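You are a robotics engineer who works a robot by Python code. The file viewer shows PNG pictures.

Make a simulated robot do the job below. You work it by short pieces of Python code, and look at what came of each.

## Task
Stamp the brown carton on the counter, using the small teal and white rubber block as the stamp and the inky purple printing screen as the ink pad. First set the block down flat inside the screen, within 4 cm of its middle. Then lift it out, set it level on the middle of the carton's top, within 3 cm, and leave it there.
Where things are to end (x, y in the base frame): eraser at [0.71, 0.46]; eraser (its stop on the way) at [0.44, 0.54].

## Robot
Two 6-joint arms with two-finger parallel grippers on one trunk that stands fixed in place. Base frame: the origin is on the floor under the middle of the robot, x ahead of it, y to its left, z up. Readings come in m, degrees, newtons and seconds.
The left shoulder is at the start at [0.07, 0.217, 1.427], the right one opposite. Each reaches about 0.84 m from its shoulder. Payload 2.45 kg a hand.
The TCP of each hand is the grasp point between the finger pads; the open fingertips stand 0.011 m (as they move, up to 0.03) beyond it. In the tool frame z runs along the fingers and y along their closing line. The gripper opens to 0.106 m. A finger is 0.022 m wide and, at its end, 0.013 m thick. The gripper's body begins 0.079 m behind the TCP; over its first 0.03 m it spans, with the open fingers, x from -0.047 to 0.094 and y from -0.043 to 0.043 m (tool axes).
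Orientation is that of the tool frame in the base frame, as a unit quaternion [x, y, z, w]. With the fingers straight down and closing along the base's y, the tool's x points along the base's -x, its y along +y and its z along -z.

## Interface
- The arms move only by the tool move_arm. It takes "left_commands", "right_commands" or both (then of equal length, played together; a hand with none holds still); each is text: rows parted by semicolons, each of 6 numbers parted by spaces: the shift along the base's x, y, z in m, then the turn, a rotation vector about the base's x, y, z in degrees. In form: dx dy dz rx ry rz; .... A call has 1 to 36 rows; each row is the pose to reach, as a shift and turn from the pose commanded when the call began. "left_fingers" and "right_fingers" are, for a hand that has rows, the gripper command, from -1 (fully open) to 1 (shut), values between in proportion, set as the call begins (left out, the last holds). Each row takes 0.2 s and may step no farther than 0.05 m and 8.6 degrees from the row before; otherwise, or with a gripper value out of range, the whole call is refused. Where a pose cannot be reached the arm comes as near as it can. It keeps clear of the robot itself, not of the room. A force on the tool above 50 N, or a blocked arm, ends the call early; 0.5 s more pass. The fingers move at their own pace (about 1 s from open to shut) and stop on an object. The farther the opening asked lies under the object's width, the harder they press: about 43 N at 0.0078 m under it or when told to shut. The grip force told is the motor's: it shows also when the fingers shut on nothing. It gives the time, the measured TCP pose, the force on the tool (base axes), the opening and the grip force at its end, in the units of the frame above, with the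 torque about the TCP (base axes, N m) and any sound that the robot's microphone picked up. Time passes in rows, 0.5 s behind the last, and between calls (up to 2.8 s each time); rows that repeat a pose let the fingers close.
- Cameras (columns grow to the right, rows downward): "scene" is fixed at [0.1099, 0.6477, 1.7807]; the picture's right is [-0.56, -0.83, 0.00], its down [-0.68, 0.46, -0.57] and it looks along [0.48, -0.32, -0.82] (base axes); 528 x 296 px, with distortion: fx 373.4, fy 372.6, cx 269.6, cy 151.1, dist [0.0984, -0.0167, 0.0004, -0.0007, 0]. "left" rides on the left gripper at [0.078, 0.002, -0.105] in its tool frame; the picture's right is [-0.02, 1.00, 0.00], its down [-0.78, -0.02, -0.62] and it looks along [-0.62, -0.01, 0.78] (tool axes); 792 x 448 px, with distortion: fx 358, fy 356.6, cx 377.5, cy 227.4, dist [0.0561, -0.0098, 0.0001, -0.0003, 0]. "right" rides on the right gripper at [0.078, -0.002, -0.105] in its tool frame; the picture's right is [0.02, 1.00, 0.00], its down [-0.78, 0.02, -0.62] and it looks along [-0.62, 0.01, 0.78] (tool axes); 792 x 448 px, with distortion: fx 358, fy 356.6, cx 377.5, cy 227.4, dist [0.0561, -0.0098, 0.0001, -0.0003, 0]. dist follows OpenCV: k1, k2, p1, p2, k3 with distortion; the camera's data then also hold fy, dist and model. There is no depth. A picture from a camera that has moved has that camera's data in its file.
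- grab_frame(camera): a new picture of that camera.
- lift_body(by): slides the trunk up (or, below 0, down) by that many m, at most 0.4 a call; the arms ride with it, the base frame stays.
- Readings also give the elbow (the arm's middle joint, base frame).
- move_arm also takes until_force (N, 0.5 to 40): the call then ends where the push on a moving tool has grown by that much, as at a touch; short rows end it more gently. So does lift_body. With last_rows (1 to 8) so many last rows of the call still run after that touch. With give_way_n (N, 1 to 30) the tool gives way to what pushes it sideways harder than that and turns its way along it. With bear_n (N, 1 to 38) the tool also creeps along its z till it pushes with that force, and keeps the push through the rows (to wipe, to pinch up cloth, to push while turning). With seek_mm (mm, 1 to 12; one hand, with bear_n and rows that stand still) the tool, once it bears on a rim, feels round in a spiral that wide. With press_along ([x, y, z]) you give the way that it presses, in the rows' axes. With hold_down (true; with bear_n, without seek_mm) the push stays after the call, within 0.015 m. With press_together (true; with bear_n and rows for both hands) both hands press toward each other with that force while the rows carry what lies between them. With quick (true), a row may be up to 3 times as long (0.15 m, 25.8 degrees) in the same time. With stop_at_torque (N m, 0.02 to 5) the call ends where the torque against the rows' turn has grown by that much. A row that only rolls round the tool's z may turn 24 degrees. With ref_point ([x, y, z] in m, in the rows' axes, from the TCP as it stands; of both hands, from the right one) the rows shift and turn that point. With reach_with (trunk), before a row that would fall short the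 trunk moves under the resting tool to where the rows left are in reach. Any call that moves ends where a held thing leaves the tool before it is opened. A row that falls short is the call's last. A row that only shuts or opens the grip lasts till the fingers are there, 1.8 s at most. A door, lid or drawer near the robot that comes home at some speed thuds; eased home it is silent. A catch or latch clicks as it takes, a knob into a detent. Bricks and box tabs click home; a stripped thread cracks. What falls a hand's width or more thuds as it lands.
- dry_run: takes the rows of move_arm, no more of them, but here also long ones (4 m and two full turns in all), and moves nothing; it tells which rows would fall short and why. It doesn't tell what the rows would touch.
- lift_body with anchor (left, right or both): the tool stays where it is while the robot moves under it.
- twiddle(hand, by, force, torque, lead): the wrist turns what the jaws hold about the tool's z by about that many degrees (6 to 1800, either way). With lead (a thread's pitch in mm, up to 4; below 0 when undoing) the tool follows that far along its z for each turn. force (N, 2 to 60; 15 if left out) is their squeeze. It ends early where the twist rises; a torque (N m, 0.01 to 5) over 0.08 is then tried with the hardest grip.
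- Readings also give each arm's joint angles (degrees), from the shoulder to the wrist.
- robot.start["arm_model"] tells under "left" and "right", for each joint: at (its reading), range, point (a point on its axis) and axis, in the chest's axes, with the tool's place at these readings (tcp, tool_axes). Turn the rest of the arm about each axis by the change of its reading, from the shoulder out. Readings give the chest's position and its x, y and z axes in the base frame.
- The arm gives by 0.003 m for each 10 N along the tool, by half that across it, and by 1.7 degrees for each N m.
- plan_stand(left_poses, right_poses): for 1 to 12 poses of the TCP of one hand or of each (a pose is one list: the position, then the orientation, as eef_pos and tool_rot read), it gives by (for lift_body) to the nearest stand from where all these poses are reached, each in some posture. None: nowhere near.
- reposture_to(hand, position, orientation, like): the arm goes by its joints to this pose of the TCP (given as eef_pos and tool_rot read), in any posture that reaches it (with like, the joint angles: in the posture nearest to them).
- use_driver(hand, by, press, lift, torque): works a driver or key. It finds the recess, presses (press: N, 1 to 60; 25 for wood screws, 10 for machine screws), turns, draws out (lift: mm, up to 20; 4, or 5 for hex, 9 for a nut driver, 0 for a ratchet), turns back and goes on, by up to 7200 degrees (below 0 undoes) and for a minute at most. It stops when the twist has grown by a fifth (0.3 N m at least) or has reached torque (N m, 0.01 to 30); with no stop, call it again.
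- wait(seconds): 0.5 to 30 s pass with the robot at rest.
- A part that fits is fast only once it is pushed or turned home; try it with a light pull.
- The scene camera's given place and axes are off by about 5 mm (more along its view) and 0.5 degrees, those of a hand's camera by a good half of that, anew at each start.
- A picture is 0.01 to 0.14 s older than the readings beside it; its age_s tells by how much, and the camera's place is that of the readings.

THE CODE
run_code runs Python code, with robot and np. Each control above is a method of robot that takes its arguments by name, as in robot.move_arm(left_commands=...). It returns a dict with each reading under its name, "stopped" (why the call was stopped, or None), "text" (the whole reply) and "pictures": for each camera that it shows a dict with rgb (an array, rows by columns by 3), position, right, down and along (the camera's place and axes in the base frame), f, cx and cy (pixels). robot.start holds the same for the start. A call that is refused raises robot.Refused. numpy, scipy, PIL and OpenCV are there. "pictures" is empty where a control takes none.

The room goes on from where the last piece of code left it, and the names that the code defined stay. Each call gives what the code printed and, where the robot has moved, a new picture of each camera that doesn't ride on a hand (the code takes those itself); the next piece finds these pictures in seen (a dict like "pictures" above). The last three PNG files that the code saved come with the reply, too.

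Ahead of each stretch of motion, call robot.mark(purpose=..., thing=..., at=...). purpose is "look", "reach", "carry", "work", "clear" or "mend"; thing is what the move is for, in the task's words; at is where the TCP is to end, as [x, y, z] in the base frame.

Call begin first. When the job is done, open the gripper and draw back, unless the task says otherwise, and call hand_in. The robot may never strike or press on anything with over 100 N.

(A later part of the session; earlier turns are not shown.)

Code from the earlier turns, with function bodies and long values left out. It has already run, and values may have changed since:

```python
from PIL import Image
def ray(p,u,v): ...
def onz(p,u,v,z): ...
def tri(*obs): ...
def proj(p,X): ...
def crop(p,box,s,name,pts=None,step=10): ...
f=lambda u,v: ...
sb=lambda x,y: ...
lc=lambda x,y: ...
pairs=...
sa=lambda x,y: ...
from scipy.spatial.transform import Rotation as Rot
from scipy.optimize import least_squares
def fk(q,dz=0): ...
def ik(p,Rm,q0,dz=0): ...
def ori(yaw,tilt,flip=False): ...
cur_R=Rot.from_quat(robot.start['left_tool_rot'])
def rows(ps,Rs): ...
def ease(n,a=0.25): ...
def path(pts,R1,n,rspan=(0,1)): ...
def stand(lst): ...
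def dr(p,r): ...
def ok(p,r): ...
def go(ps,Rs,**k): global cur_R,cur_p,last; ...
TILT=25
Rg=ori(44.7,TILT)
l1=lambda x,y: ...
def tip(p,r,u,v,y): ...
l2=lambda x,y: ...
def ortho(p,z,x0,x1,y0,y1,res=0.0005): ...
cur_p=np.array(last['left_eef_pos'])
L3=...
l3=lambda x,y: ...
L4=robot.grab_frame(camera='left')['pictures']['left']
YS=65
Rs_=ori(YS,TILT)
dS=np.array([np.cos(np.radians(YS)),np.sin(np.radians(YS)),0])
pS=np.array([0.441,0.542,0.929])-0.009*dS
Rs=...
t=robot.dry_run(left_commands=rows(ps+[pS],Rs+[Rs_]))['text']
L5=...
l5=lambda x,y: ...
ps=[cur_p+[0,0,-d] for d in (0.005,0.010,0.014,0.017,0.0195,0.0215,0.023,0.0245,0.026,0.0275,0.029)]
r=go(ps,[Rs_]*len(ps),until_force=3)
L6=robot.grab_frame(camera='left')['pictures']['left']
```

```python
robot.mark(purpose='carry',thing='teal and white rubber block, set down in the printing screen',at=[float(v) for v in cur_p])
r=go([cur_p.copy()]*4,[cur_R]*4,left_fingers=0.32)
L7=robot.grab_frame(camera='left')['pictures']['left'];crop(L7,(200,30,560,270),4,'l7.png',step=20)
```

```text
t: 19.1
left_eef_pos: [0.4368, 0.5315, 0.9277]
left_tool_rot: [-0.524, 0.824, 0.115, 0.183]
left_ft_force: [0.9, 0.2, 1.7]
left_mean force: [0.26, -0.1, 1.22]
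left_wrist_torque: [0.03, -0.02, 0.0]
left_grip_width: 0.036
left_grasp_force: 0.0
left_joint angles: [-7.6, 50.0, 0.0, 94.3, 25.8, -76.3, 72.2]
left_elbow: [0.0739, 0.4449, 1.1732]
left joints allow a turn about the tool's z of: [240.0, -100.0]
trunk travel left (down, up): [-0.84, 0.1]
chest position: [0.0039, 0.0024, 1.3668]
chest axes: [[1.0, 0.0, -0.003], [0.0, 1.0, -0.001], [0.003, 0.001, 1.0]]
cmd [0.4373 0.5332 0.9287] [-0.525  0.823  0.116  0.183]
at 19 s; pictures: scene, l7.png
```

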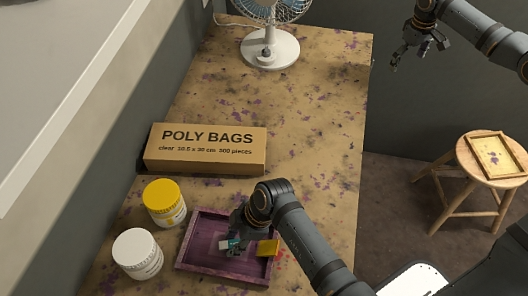

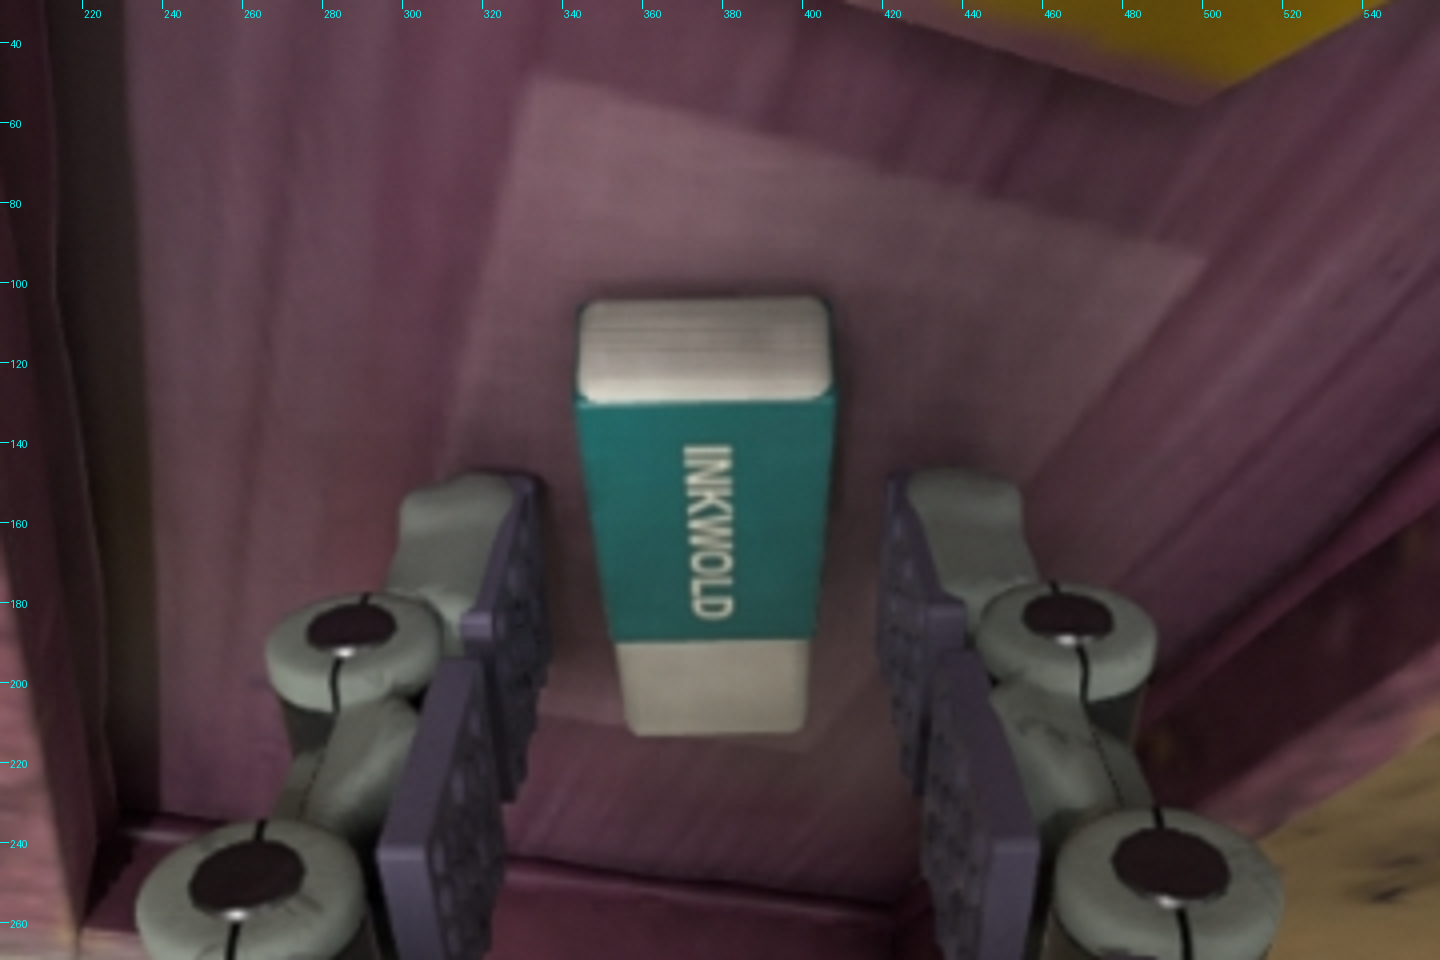

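```python
l7=lambda x,y:(L7,200+x/4-.5,30+y/4-.5)
print('block in screen',np.mean([onz(*l7(*a),.906) for a in [(576,404),(836,398),(805,731),(629,736)]],0))
YC=27;Rc=ori(YC,TILT);dC=np.array([np.cos(np.radians(YC)),np.sin(np.radians(YC)),0])
pC=np.array([0.710,0.460,0.988])-0.009*dC
via=[[0.445,0.528,0.97],[0.51,0.50,1.012],[0.62,0.468,1.022],pC+[0,0,0.018]]
ps,Rs=path(via,Rc,16,rspan=(0.25,0.95))
t=robot.dry_run(left_commands=rows(ps+[pC-[0,0,.005]],Rs+[Rc]))['text'];print(t)
if t.startswith('every'):
    robot.mark(purpose='reach',thing='teal and white rubber block, in the printing screen',at=[float(v) for v in cur_p+[0,0,.0015]])
    r=go([cur_p+[0,0,.0015]]*3,[cur_R]*3,left_fingers=0.72)
    if 0.019<r['left_grip_width']<0.025 and r['left_grasp_force']>15:
        robot.mark(purpose='carry',thing='teal and white rubber block, onto the brown carton',at=[float(v) for v in pC])
        ps,Rs=path(via,Rc,16,rspan=(0.25,0.95))
        r=go(ps,Rs)
    L8=robot.grab_frame(camera='left')['pictures']['left'];Image.fromarray(L8['rgb']).resize((1584,896),Image.BICUBIC).save('l8.png')
```

```text
block in screen [0.44101221 0.54101182 0.906     ]
every row is in reach
t: 20.6
left_eef_pos: [0.4373, 0.5322, 0.9303]
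left_tool_rot: [-0.524, 0.823, 0.117, 0.185]
left_ft_force: [1.1, 1.2, 2.7]
left_mean force: [0.15, -0.04, 0.52]
left_wrist_torque: [-0.01, 0.02, -0.02]
left_grip_width: 0.0219
left_grasp_force: 32.9
left_joint angles: [-7.7, 50.2, 0.0, 94.6, 25.7, -76.5, 72.4]
left_elbow: [0.0751, 0.4464, 1.1769]
left joints allow a turn about the tool's z of: [240.0, -100.0]
trunk travel left (down, up): [-0.84, 0.1]
chest position: [0.0037, 0.0024, 1.3668]
chest axes: [[1.0, 0.0, -0.0029], [0.0, 1.0, -0.0009], [0.0029, 0.0009, 1.0]]
cmd [0.4373 0.5332 0.9302] [-0.525  0.823  0.116  0.183]
t: 22.6
left_eef_pos: [0.5415, 0.4883, 1.0158]
left_tool_rot: [-0.428, 0.878, 0.097, 0.193]
left_ft_force: [-0.6, -0.4, -0.4]
left_wrist_torque: [0.06, -0.01, 0.03]
left_grip_width: 0.0144
left_grasp_force: 0.1
left_joint angles: [16.5, 37.1, 0.0, 89.8, 17.5, -90.3, 49.0]
left_elbow: [0.1663, 0.3966, 1.1474]
left joints allow a turn about the tool's z of: [220.0, -120.0]
trunk travel left (down, up): [-0.84, 0.1]
chest position: [0.0056, 0.0016, 1.367]
chest axes: [[1.0, 0.0001, -0.0041], [-0.0001, 1.0, -0.0006], [0.0041, 0.0006, 1.0]]
stopped in row 8 (left hand): the held thing left the tool; the commanded pose is now the measured one
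cmd [0.5415 0.4883 1.0158] [-0.4278  0.8777  0.097   0.1929]
at 23 s; pictures: scene, l8.png
```

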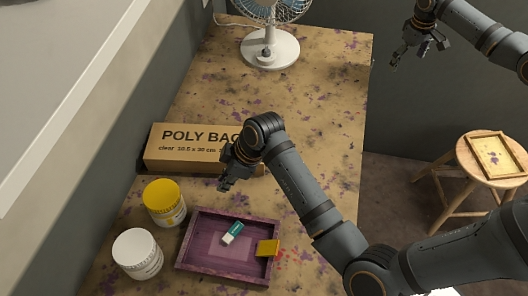

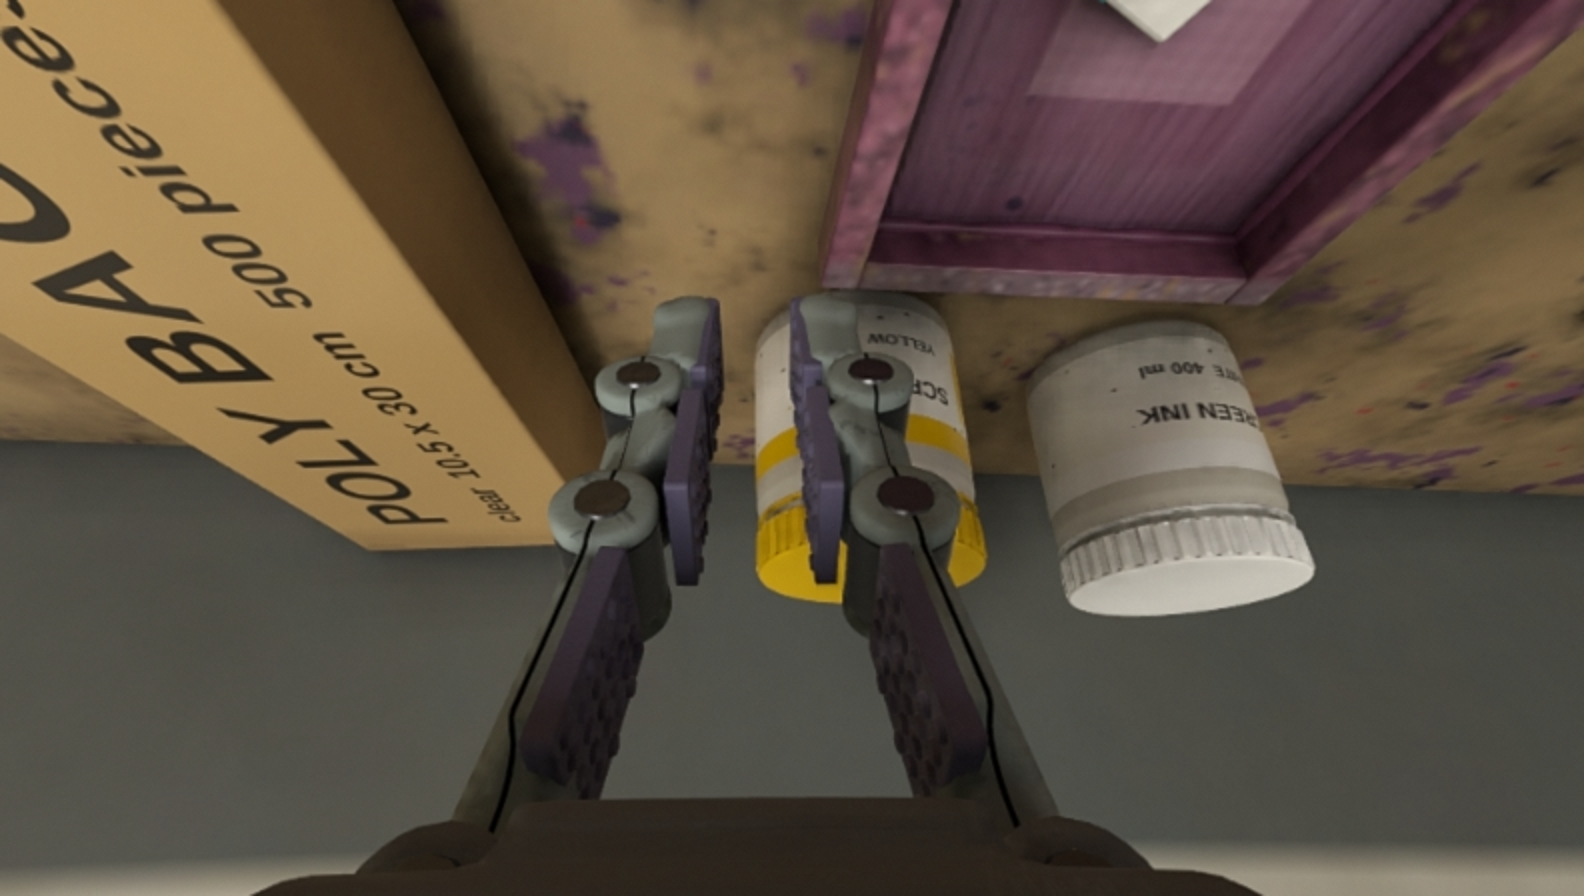

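```python
fr=[robot.grab_frame(camera='scene')['pictures']['scene'] for _ in range(4)]
S2=dict(fr[0]);S2['rgb']=np.mean([f_['rgb'] for f_ in fr],0).astype(np.uint8)
crop(S2,(210,210,260,256),20,'a.png',step=5)
crop(S2,(160,190,300,296),8,'b.png')
crop(L8,(480,0,680,80),6,'c.png')
```

```text
at 23 s; pictures: a.png, b.png, c.png
```

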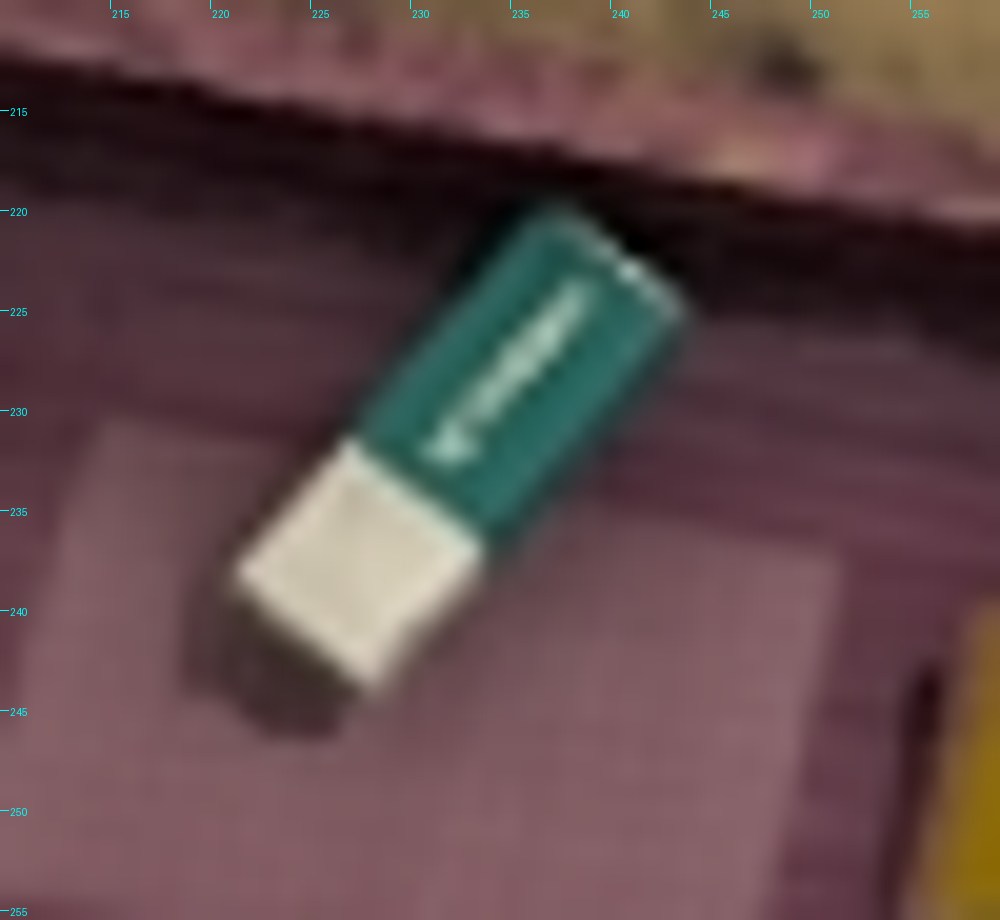

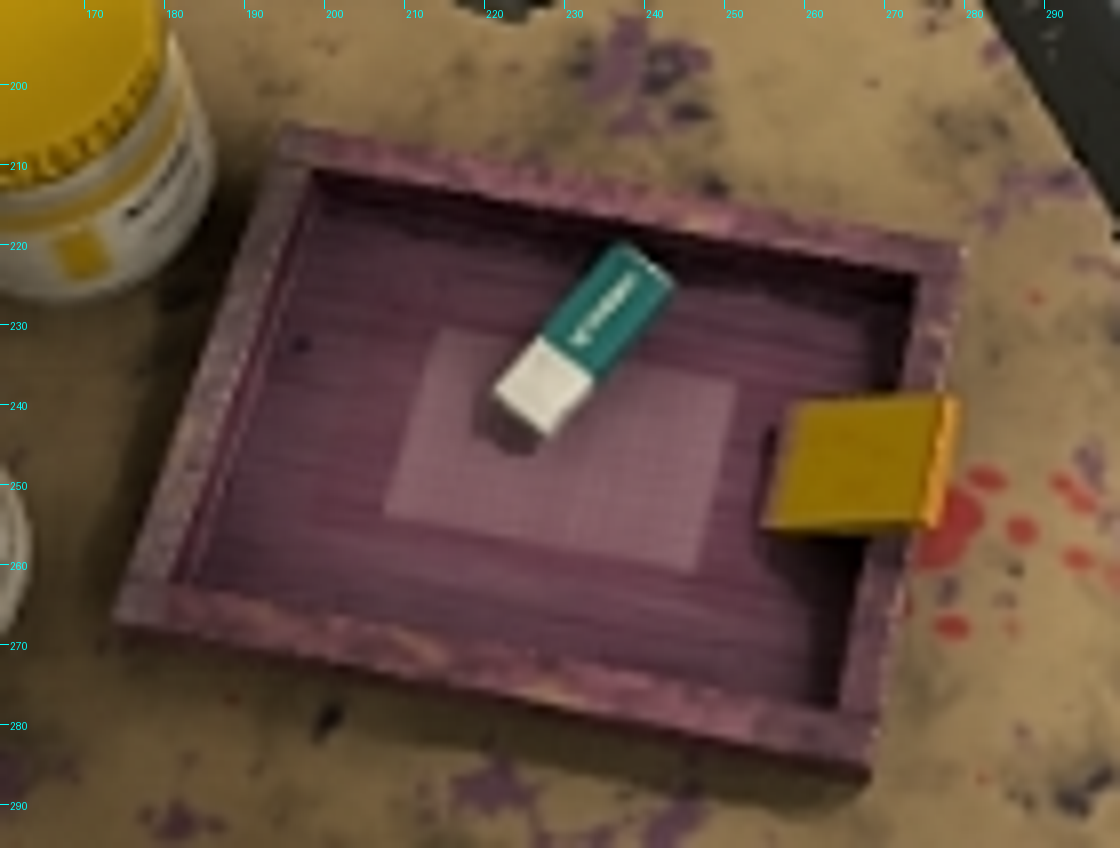

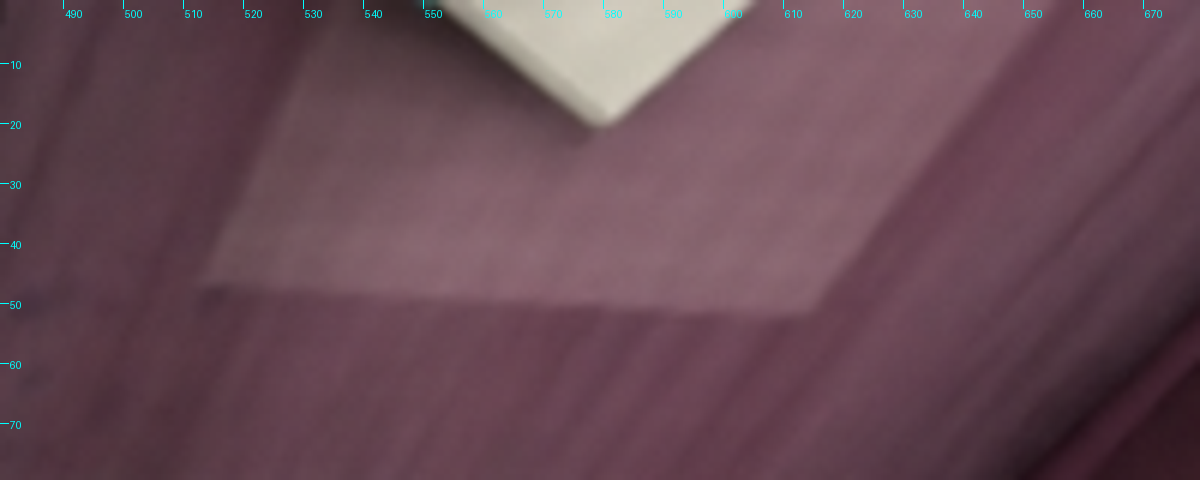

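```python
known=[((0.7537,0.6247,0.9524),sb(76,291)),((0.666,0.2957,0.9517),sb(820,105)),((0.7076,0.2067,0.9035),sa(277,385)),((0.7226,0.1909,0.904),sa(305,258)),
((0.5765,0.5687,0.9134),sb(394,574))]
for k in ('sq1','sq2','sq3','sq4'): known.append((onz(*lc(*pairs[k][1]),.893),sb(*pairs[k][0])))
for k in ('red','dark','splat'): known.append((onz(*lc(*pairs[k][1]),.892),sb(*pairs[k][0])))
def adj(x):
    p=dict(S2);Rr=Rot.from_rotvec(x[3:]);p['position']=S2['position']+x[:3]
    for k in('right','down','along'):p[k]=Rr.apply(S2[k])
    return p
s=least_squares(lambda x:np.r_[np.concatenate([proj(adj(x),X)-np.array(o[1:]) for X,o in known]),x[:3]/0.02,x[3:]/0.03],np.zeros(6))
print(s.x.round(4),s.fun.round(1));Sc=adj(s.x)
s2=lambda x,y:(Sc,210+x/20-.5,210+y/20-.5)
q=np.array([onz(*s2(*a),.9055) for a in [(550,198),(695,308),(372,697),(230,572)]]);print(q.round(4),q.mean(0))
d=(q[2]+q[3]-q[0]-q[1])/2;print(np.linalg.norm(d),np.degrees(np.arctan2(d[1],d[0])))
c8=lambda x,y:(L8,480+x/6-.5,y/6-.5)
e=[onz(*c8(*a),.9055) for a in [(604,131),(455,0),(752,0)]];print(np.round(e,4),np.degrees(np.arctan2(*(e[0]-e[1])[1::-1])),np.degrees(np.arctan2(*(e[0]-e[2])[1::-1])))
s3=lambda x,y:(Sc,160+x/8-.5,190+y/8-.5)
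print('frame inner',[onz(*s3(*a),.914).round(3).tolist() for a in [(315,168),(918,275),(838,710),(172,587)]])
for k in ('sqg1','sqg2','sqg3','sqg4','fr1','fr2'): print(k,tri((Sc,)+sb(*pairs[k][0])[1:],lc(*pairs[k][1])))
```

```text
[-0.0006  0.0039 -0.0025 -0.0019  0.0037  0.0113] [ 0.3  0.1 -0.4 -0.1 -0.2 -0.1  0.1 -0.2 -0.2 -0.4  0.  -0.  -0.2 -0.
 -0.1 -0.2 -0.  -0.4  0.3  0.1  0.1  0.2  0.2  1.  -0.   0.2 -0.1 -0.1
  0.1  0.4]
[[0.4863 0.4985 0.9055]
 [0.4636 0.4909 0.9055]
 [0.4421 0.549  0.9055]
 [0.4653 0.5557 0.9055]] [0.46428911 0.52352365 0.9055    ]
0.06140113552215463 110.22938729608583
[[0.4649 0.5557 0.9055]
 [0.4713 0.5363 0.9055]
 [0.4537 0.5516 0.9055]] 108.16445169158865 20.161028520654323
frame inner [[0.556, 0.568, 0.914], [0.422, 0.429, 0.914], [0.325, 0.521, 0.914], [0.46, 0.662, 0.914]]
sqg1 (array([0.3777, 0.4443, 0.9302]), [0.0004, 0.0004])
sqg2 (array([0.3498, 0.4711, 0.9262]), [0.0002, 0.0002])
sqg3 (array([0.3857, 0.5088, 0.8989]), [0.0005, 0.0005])
sqg4 (array([0.4155, 0.4817, 0.8958]), [0.0003, 0.0003])
fr1 (array([0.4242, 0.4099, 0.9087]), [0.0002, 0.0002])
fr2 (array([0.4616, 0.6776, 0.9152]), [0.0002, 0.0002])
at 23 s; pictures: none, as the robot has not moved
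```

```python
Y2=110;R2=ori(Y2,TILT);d2=np.array([np.cos(np.radians(Y2)),np.sin(np.radians(Y2)),0])
p2=np.array([0.464,0.5235,0.9275])-0.007*d2
ps,Rs=path([[0.485,0.512,0.995],p2+[0,0,0.033]],R2,11)
t=robot.dry_run(left_commands=rows(ps+[p2],Rs+[R2]))['text'];print(t)
if t.startswith('every'):
    robot.mark(purpose='mend',thing='teal and white rubber block, fallen back into the screen',at=[float(v) for v in p2])
    r=go(ps,Rs,left_fingers=0.28)
    L9=robot.grab_frame(camera='left')['pictures']['left'];crop(L9,(200,0,560,270),4,'l9.png',step=20)
```

```text
every row is in reach
t: 25.4
left_eef_pos: [0.4678, 0.5167, 0.9613]
left_tool_rot: [0.799, -0.561, -0.177, -0.126]
left_ft_force: [-0.2, -0.5, -0.1]
left_wrist_torque: [0.02, 0.03, -0.02]
left_grip_width: 0.0384
left_grasp_force: 0.1
left_joint angles: [17.7, 33.0, 0.0, 78.9, 6.6, -102.9, 99.1]
left_elbow: [0.1746, 0.3793, 1.1377]
left joints allow a turn about the tool's z of: [270.0, -70.0]
trunk travel left (down, up): [-0.84, 0.1]
chest position: [0.0046, 0.0016, 1.3679]
chest axes: [[1.0, 0.0, -0.0034], [0.0, 1.0, -0.0009], [0.0034, 0.0009, 1.0]]
cmd [0.4664 0.5169 0.9605] [-0.7997  0.56    0.1773  0.1241]
at 25 s; pictures: scene, l9.png
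```

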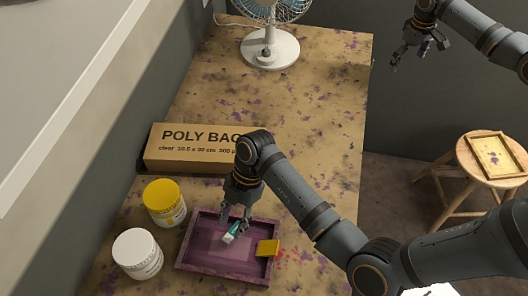

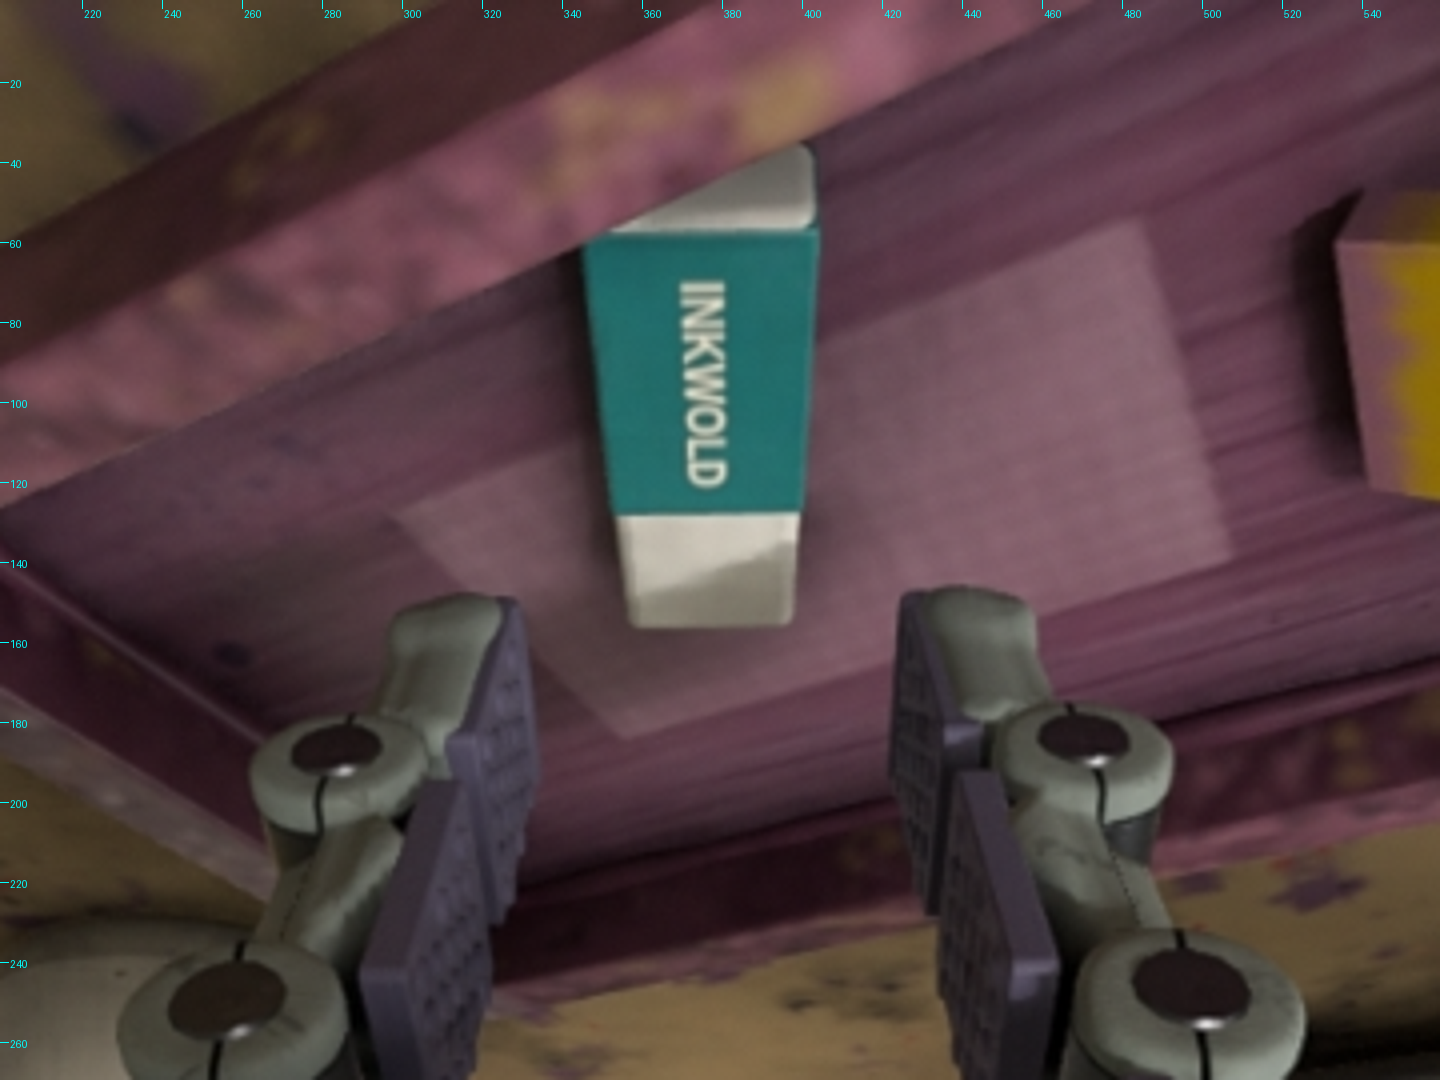

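```python
l9=lambda x,y:(L9,200+x/4-.5,y/4-.5)
print(tri(l9(628,629),c8(604,131)))
q=np.array([onz(*l9(*a),.9052) for a in [(582,235),(820,229),(793,625),(628,629)]]);cb=q.mean(0);print(q,cb)
p2=np.array([cb[0],cb[1],0.9255])-0.007*d2
print(p2)
robot.mark(purpose='mend',thing='teal and white rubber block, fallen back into the screen',at=[float(v) for v in p2])
a0=cur_p.copy()
ps=[np.r_[(a0+(p2-a0)*min(1,s_*1.6))[:2],(a0+(p2-a0)*s_)[2]] for s_ in (.14,.28,.42,.56,.68,.78,.85,.9,.95,1)]
r=go(ps,[R2]*len(ps),until_force=3)
L10=robot.grab_frame(camera='left')['pictures']['left'];crop(L10,(200,60,560,300),4,'l10.png',step=20)
```

```text
(array([0.4647, 0.5534, 0.9076]), [0.0004, 0.0004])
[[0.4838871  0.50019583 0.9052    ]
 [0.46286926 0.49247519 0.9052    ]
 [0.44335357 0.54835674 0.9052    ]
 [0.46374001 0.55600682 0.9052    ]] [0.46346249 0.52425864 0.9052    ]
[0.46585663 0.51768079 0.9255    ]
t: 28.3
left_eef_pos: [0.4656, 0.5173, 0.9292]
left_tool_rot: [0.799, -0.562, -0.176, -0.125]
left_ft_force: [-0.1, -0.3, 1.2]
left_wrist_torque: [0.0, 0.03, 0.01]
left_grip_width: 0.0384
left_grasp_force: 0.0
left_joint angles: [17.7, 31.0, 0.0, 73.7, 4.7, -97.8, 99.1]
left_elbow: [0.1764, 0.3684, 1.1346]
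left joints allow a turn about the tool's z of: [270.0, -70.0]
trunk travel left (down, up): [-0.84, 0.1]
chest position: [0.0045, 0.0013, 1.3679]
chest axes: [[1.0, 0.0, -0.0034], [0.0, 1.0, -0.0006], [0.0034, 0.0006, 1.0]]
stopped in row 10 (left hand): the force on the tool changed by as much as was asked; the commanded pose now lies on the row's line, as far along as the tool got
cmd [0.4656 0.5173 0.9292] [ 0.7987 -0.5618 -0.1759 -0.1249]
at 28 s; pictures: scene, l10.png
```

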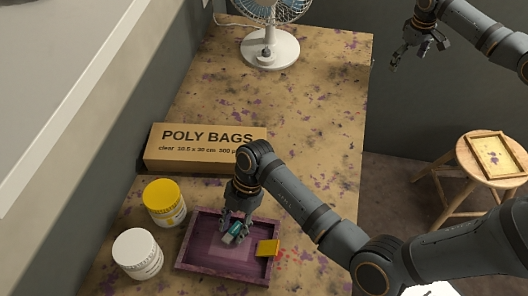

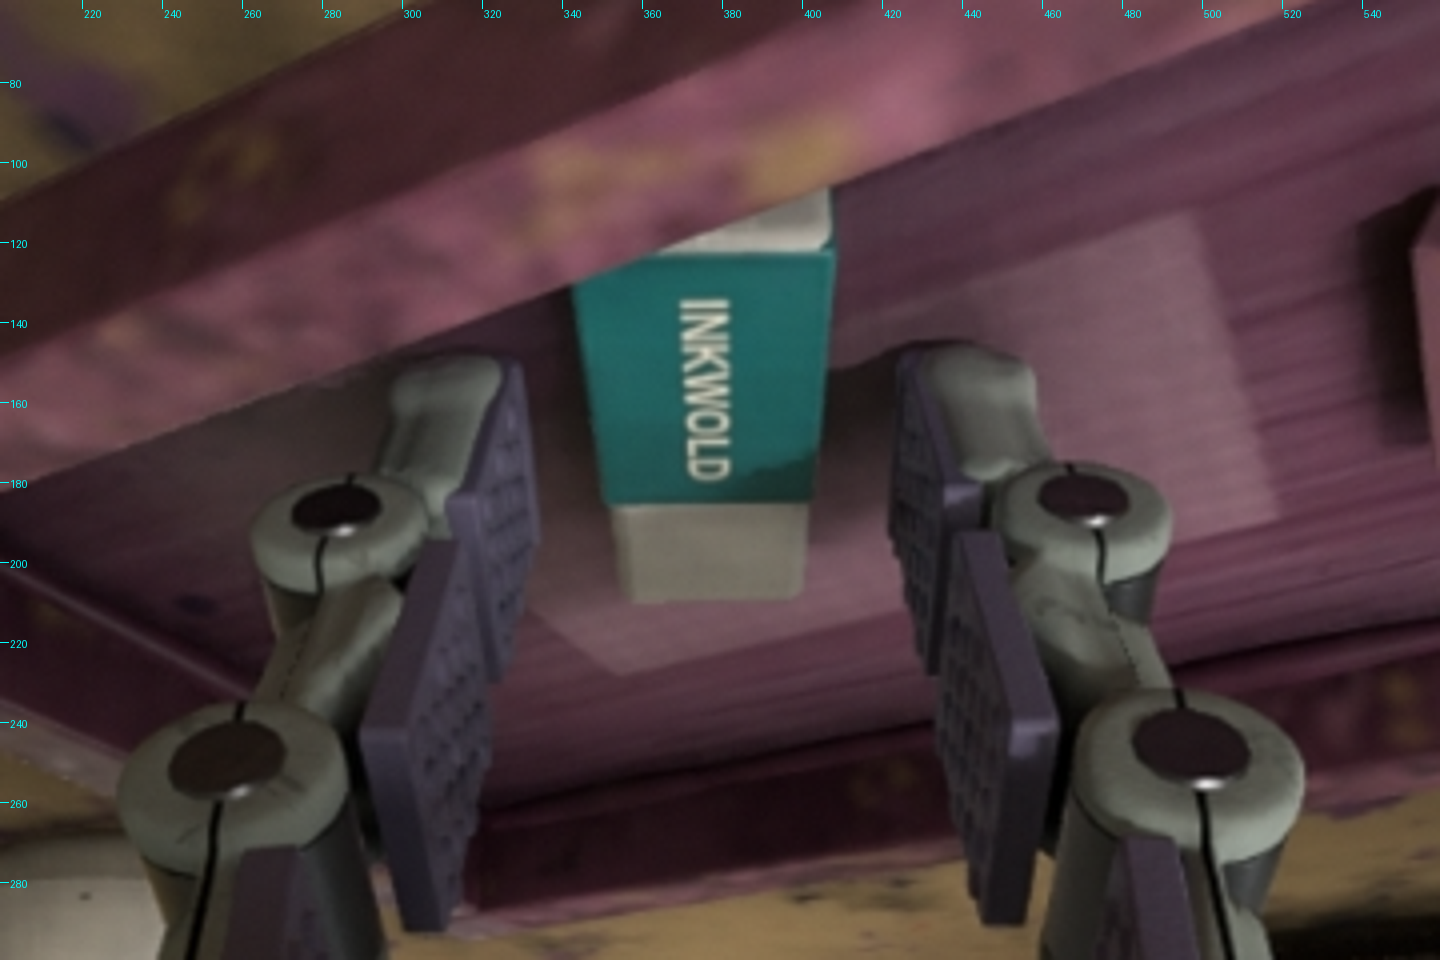

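```python
r=go([cur_p.copy()]*4,[cur_R]*4,left_fingers=1.0)
grasp2=r
L11=robot.grab_frame(camera='left')['pictures']['left'];crop(L11,(200,60,560,300),4,'l11.png',step=20)
via=[cur_p+[-0.001,0.002,0.04],[0.52,0.495,1.012],[0.62,0.468,1.02],pC+[0,0,0.018]]
ps,Rs=path(via,Rc,22,rspan=(0.18,0.97))
print(robot.dry_run(left_commands=rows(ps+[pC-[0,0,.005]],Rs+[Rc]))['text'])
print(max((Rs[i+1]*Rs[i].inv()).magnitude() for i in range(len(Rs)-1))*57.3,np.round(ps,3))
```

```text
t: 30.2
left_eef_pos: [0.4653, 0.5173, 0.9295]
left_tool_rot: [0.799, -0.561, -0.177, -0.124]
left_ft_force: [1.1, -0.1, 0.4]
left_mean force: [0.17, -0.46, 1.56]
left_wrist_torque: [0.01, -0.04, -0.02]
left_grip_width: 0.022
left_grasp_force: 42.4
left_joint angles: [17.7, 31.0, 0.0, 73.8, 4.8, -98.0, 99.0]
left_elbow: [0.1764, 0.3684, 1.1346]
left joints allow a turn about the tool's z of: [270.0, -70.0]
trunk travel left (down, up): [-0.84, 0.1]
chest position: [0.0046, 0.0014, 1.3679]
chest axes: [[1.0, 0.0, -0.0034], [0.0, 1.0, -0.0007], [0.0034, 0.0007, 1.0]]
cmd [0.4656 0.5173 0.9292] [ 0.7987 -0.5618 -0.1759 -0.1249]
every row is in reach
6.3473900870232605 [[0.465 0.518 0.931]
 [0.465 0.518 0.937]
 [0.465 0.519 0.946]
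 [0.465 0.519 0.958]
 [0.465 0.519 0.97 ]
 [0.471 0.516 0.984]
 [0.485 0.51  0.997]
 [0.503 0.502 1.007]
 [0.52  0.495 1.012]
 [0.536 0.49  1.014]
 [0.553 0.484 1.016]
 [0.571 0.479 1.018]
 [0.59  0.475 1.019]
 [0.608 0.47  1.02 ]
 [0.626 0.467 1.02 ]
 [0.644 0.464 1.019]
 [0.661 0.461 1.016]
 [0.676 0.459 1.013]
 [0.687 0.457 1.01 ]
 [0.695 0.457 1.008]
 [0.7   0.456 1.006]
 [0.702 0.456 1.006]]
at 30 s; pictures: scene, l11.png
```

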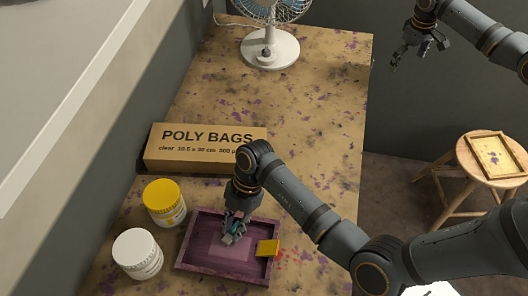

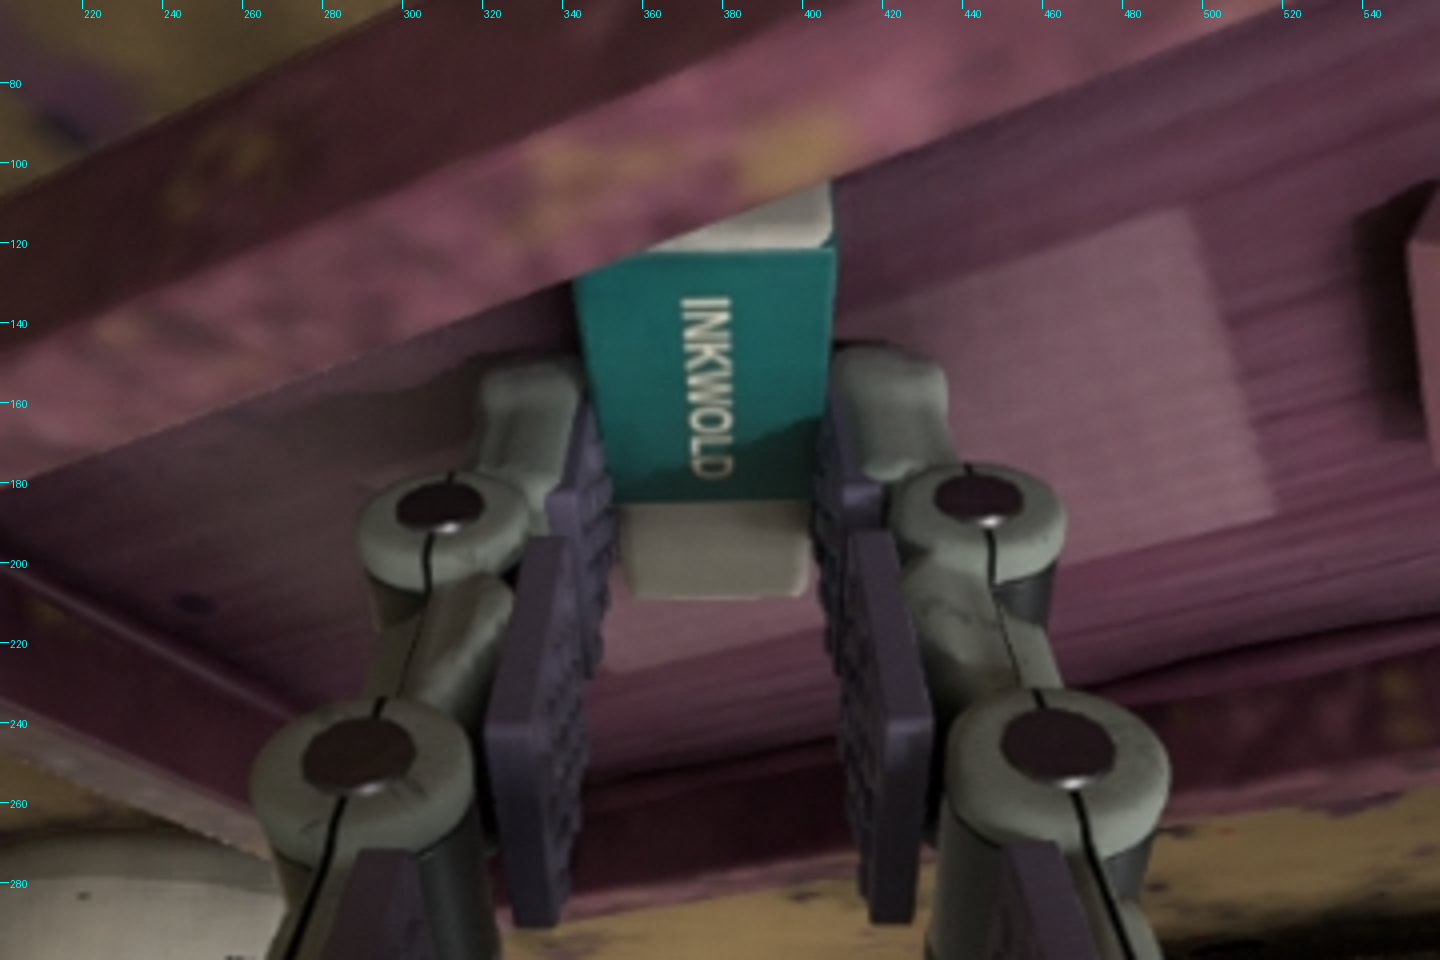

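```python
pC=np.array([0.710,0.460,0.988])-0.007*dC
via=[cur_p+[-0.001,0.002,0.04],[0.52,0.495,1.012],[0.62,0.468,1.02],pC+[0,0,0.018]]
ps,Rs=path(via,Rc,24,rspan=(0.18,0.97))
robot.mark(purpose='carry',thing='teal and white rubber block, onto the brown carton',at=[float(v) for v in pC])
r=go(ps,Rs)
L12=robot.grab_frame(camera='left')['pictures']['left'];Image.fromarray(L12['rgb']).resize((1584,896),Image.BICUBIC).save('l12.png')
crop(L12,(200,60,560,300),4,'l12c.png',step=20)
```

```text
t: 36.2
left_eef_pos: [0.703, 0.4574, 1.005]
left_tool_rot: [-0.23, 0.948, 0.054, 0.212]
left_ft_force: [0.9, 0.7, -0.8]
left_wrist_torque: [0.02, 0.02, 0.0]
left_grip_width: 0.022
left_grasp_force: 43.0
left_joint angles: [51.5, 20.3, 0.0, 39.8, 6.9, -68.1, 12.8]
left_elbow: [0.3065, 0.3208, 1.2171]
left joints allow a turn about the tool's z of: [180.0, -160.0]
trunk travel left (down, up): [-0.84, 0.1]
chest position: [0.0057, 0.0004, 1.3671]
chest axes: [[1.0, 0.0, -0.0041], [0.0, 1.0, -0.0008], [0.0041, 0.0008, 1.0]]
cmd [0.7038 0.4568 1.006 ] [ 0.2279 -0.9493 -0.0505 -0.2105]
at 36 s; pictures: scene, l12.png, l12c.png
```

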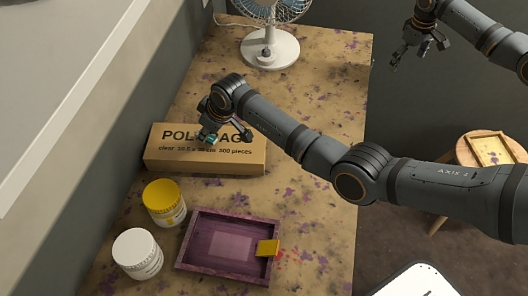

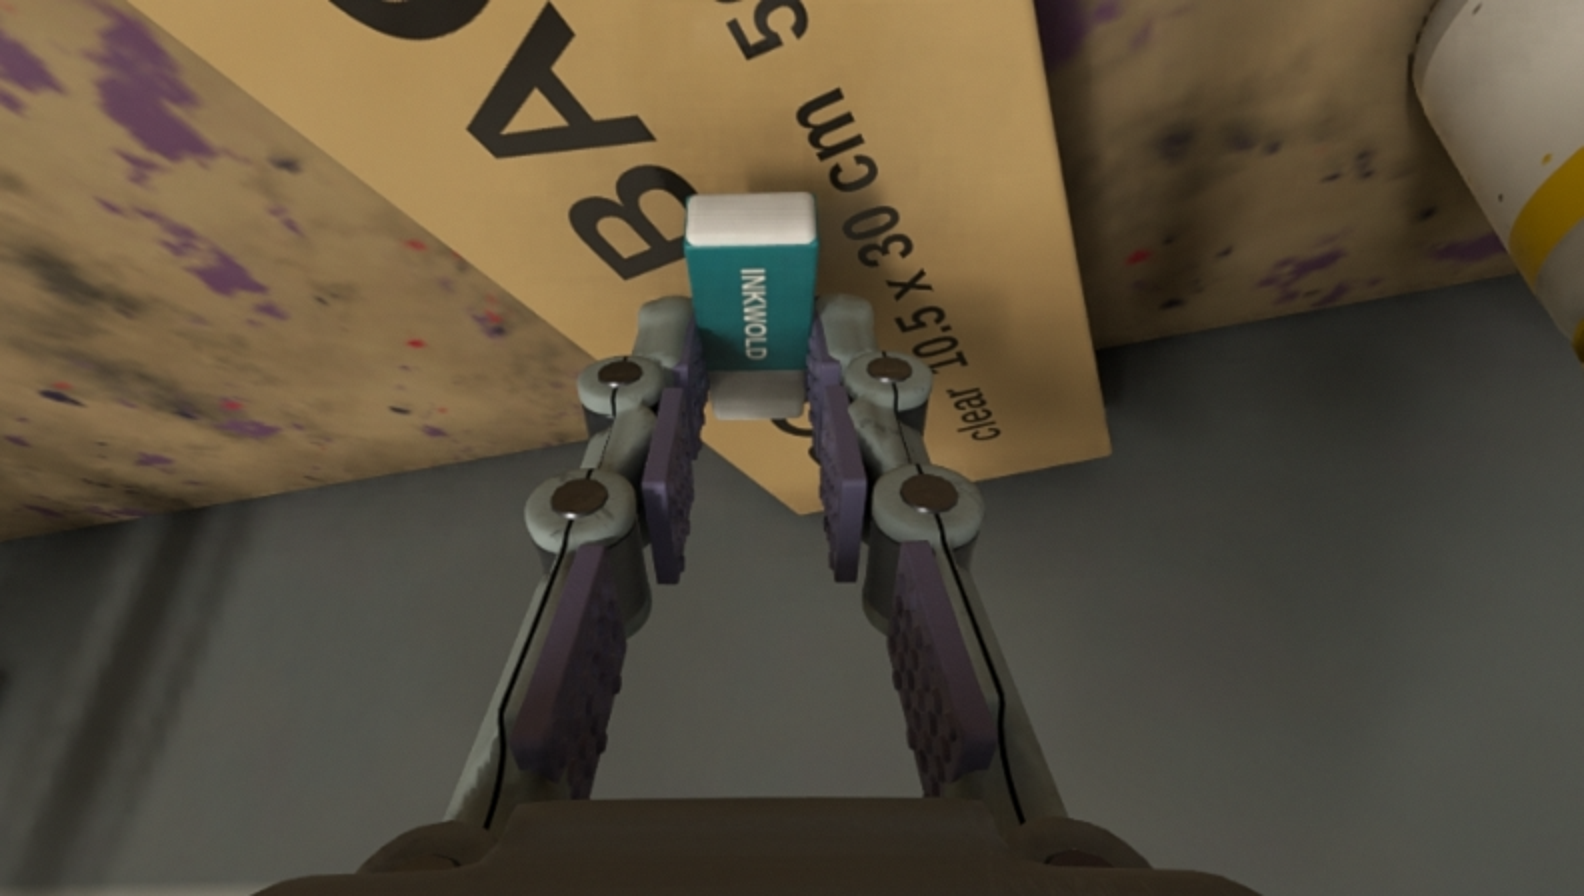

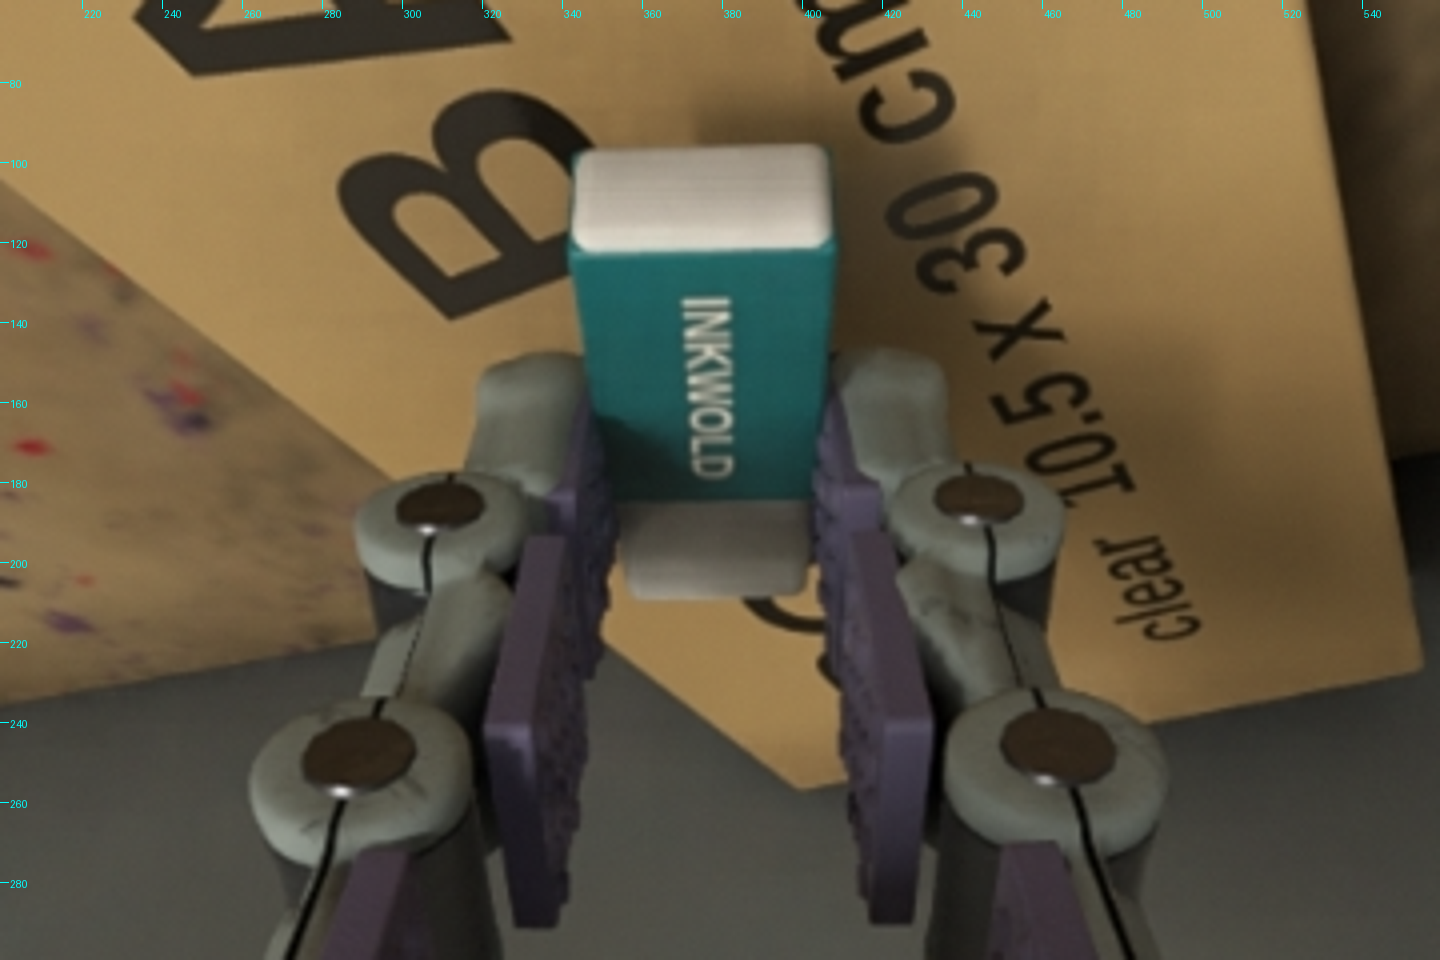

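```python
robot.mark(purpose='carry',thing='teal and white rubber block, onto the brown carton',at=[float(v) for v in pC])
ps=[cur_p+[0,0,-d] for d in (0.005,0.009,0.0125,0.015,0.017,0.0185,0.02,0.0215,0.023,0.0245,0.026)]
r=go(ps,[Rc]*len(ps),until_force=3)
L13=robot.grab_frame(camera='left')['pictures']['left'];crop(L13,(200,60,560,300),4,'l13.png',step=20)
```

```text
t: 38.5
left_eef_pos: [0.7039, 0.4577, 0.9865]
left_tool_rot: [-0.23, 0.948, 0.053, 0.211]
left_ft_force: [0.5, 0.6, 0.2]
left_wrist_torque: [-0.03, 0.01, 0.0]
left_grip_width: 0.022
left_grasp_force: 43.5
left_joint angles: [52.7, 19.8, 0.0, 34.6, 6.5, -64.2, 12.4]
left_elbow: [0.313, 0.3181, 1.2209]
left joints allow a turn about the tool's z of: [180.0, -160.0]
trunk travel left (down, up): [-0.84, 0.1]
chest position: [0.0059, 0.0002, 1.367]
chest axes: [[1.0, 0.0, -0.0042], [0.0, 1.0, -0.0006], [0.0042, 0.0006, 1.0]]
stopped in row 9 (left hand): the force on the tool changed by as much as was asked; the commanded pose now lies on the row's line, as far along as the tool got
cmd [0.7039 0.4577 0.9865] [-0.2301  0.9485  0.053   0.2111]
at 39 s; pictures: scene, l13.png
```

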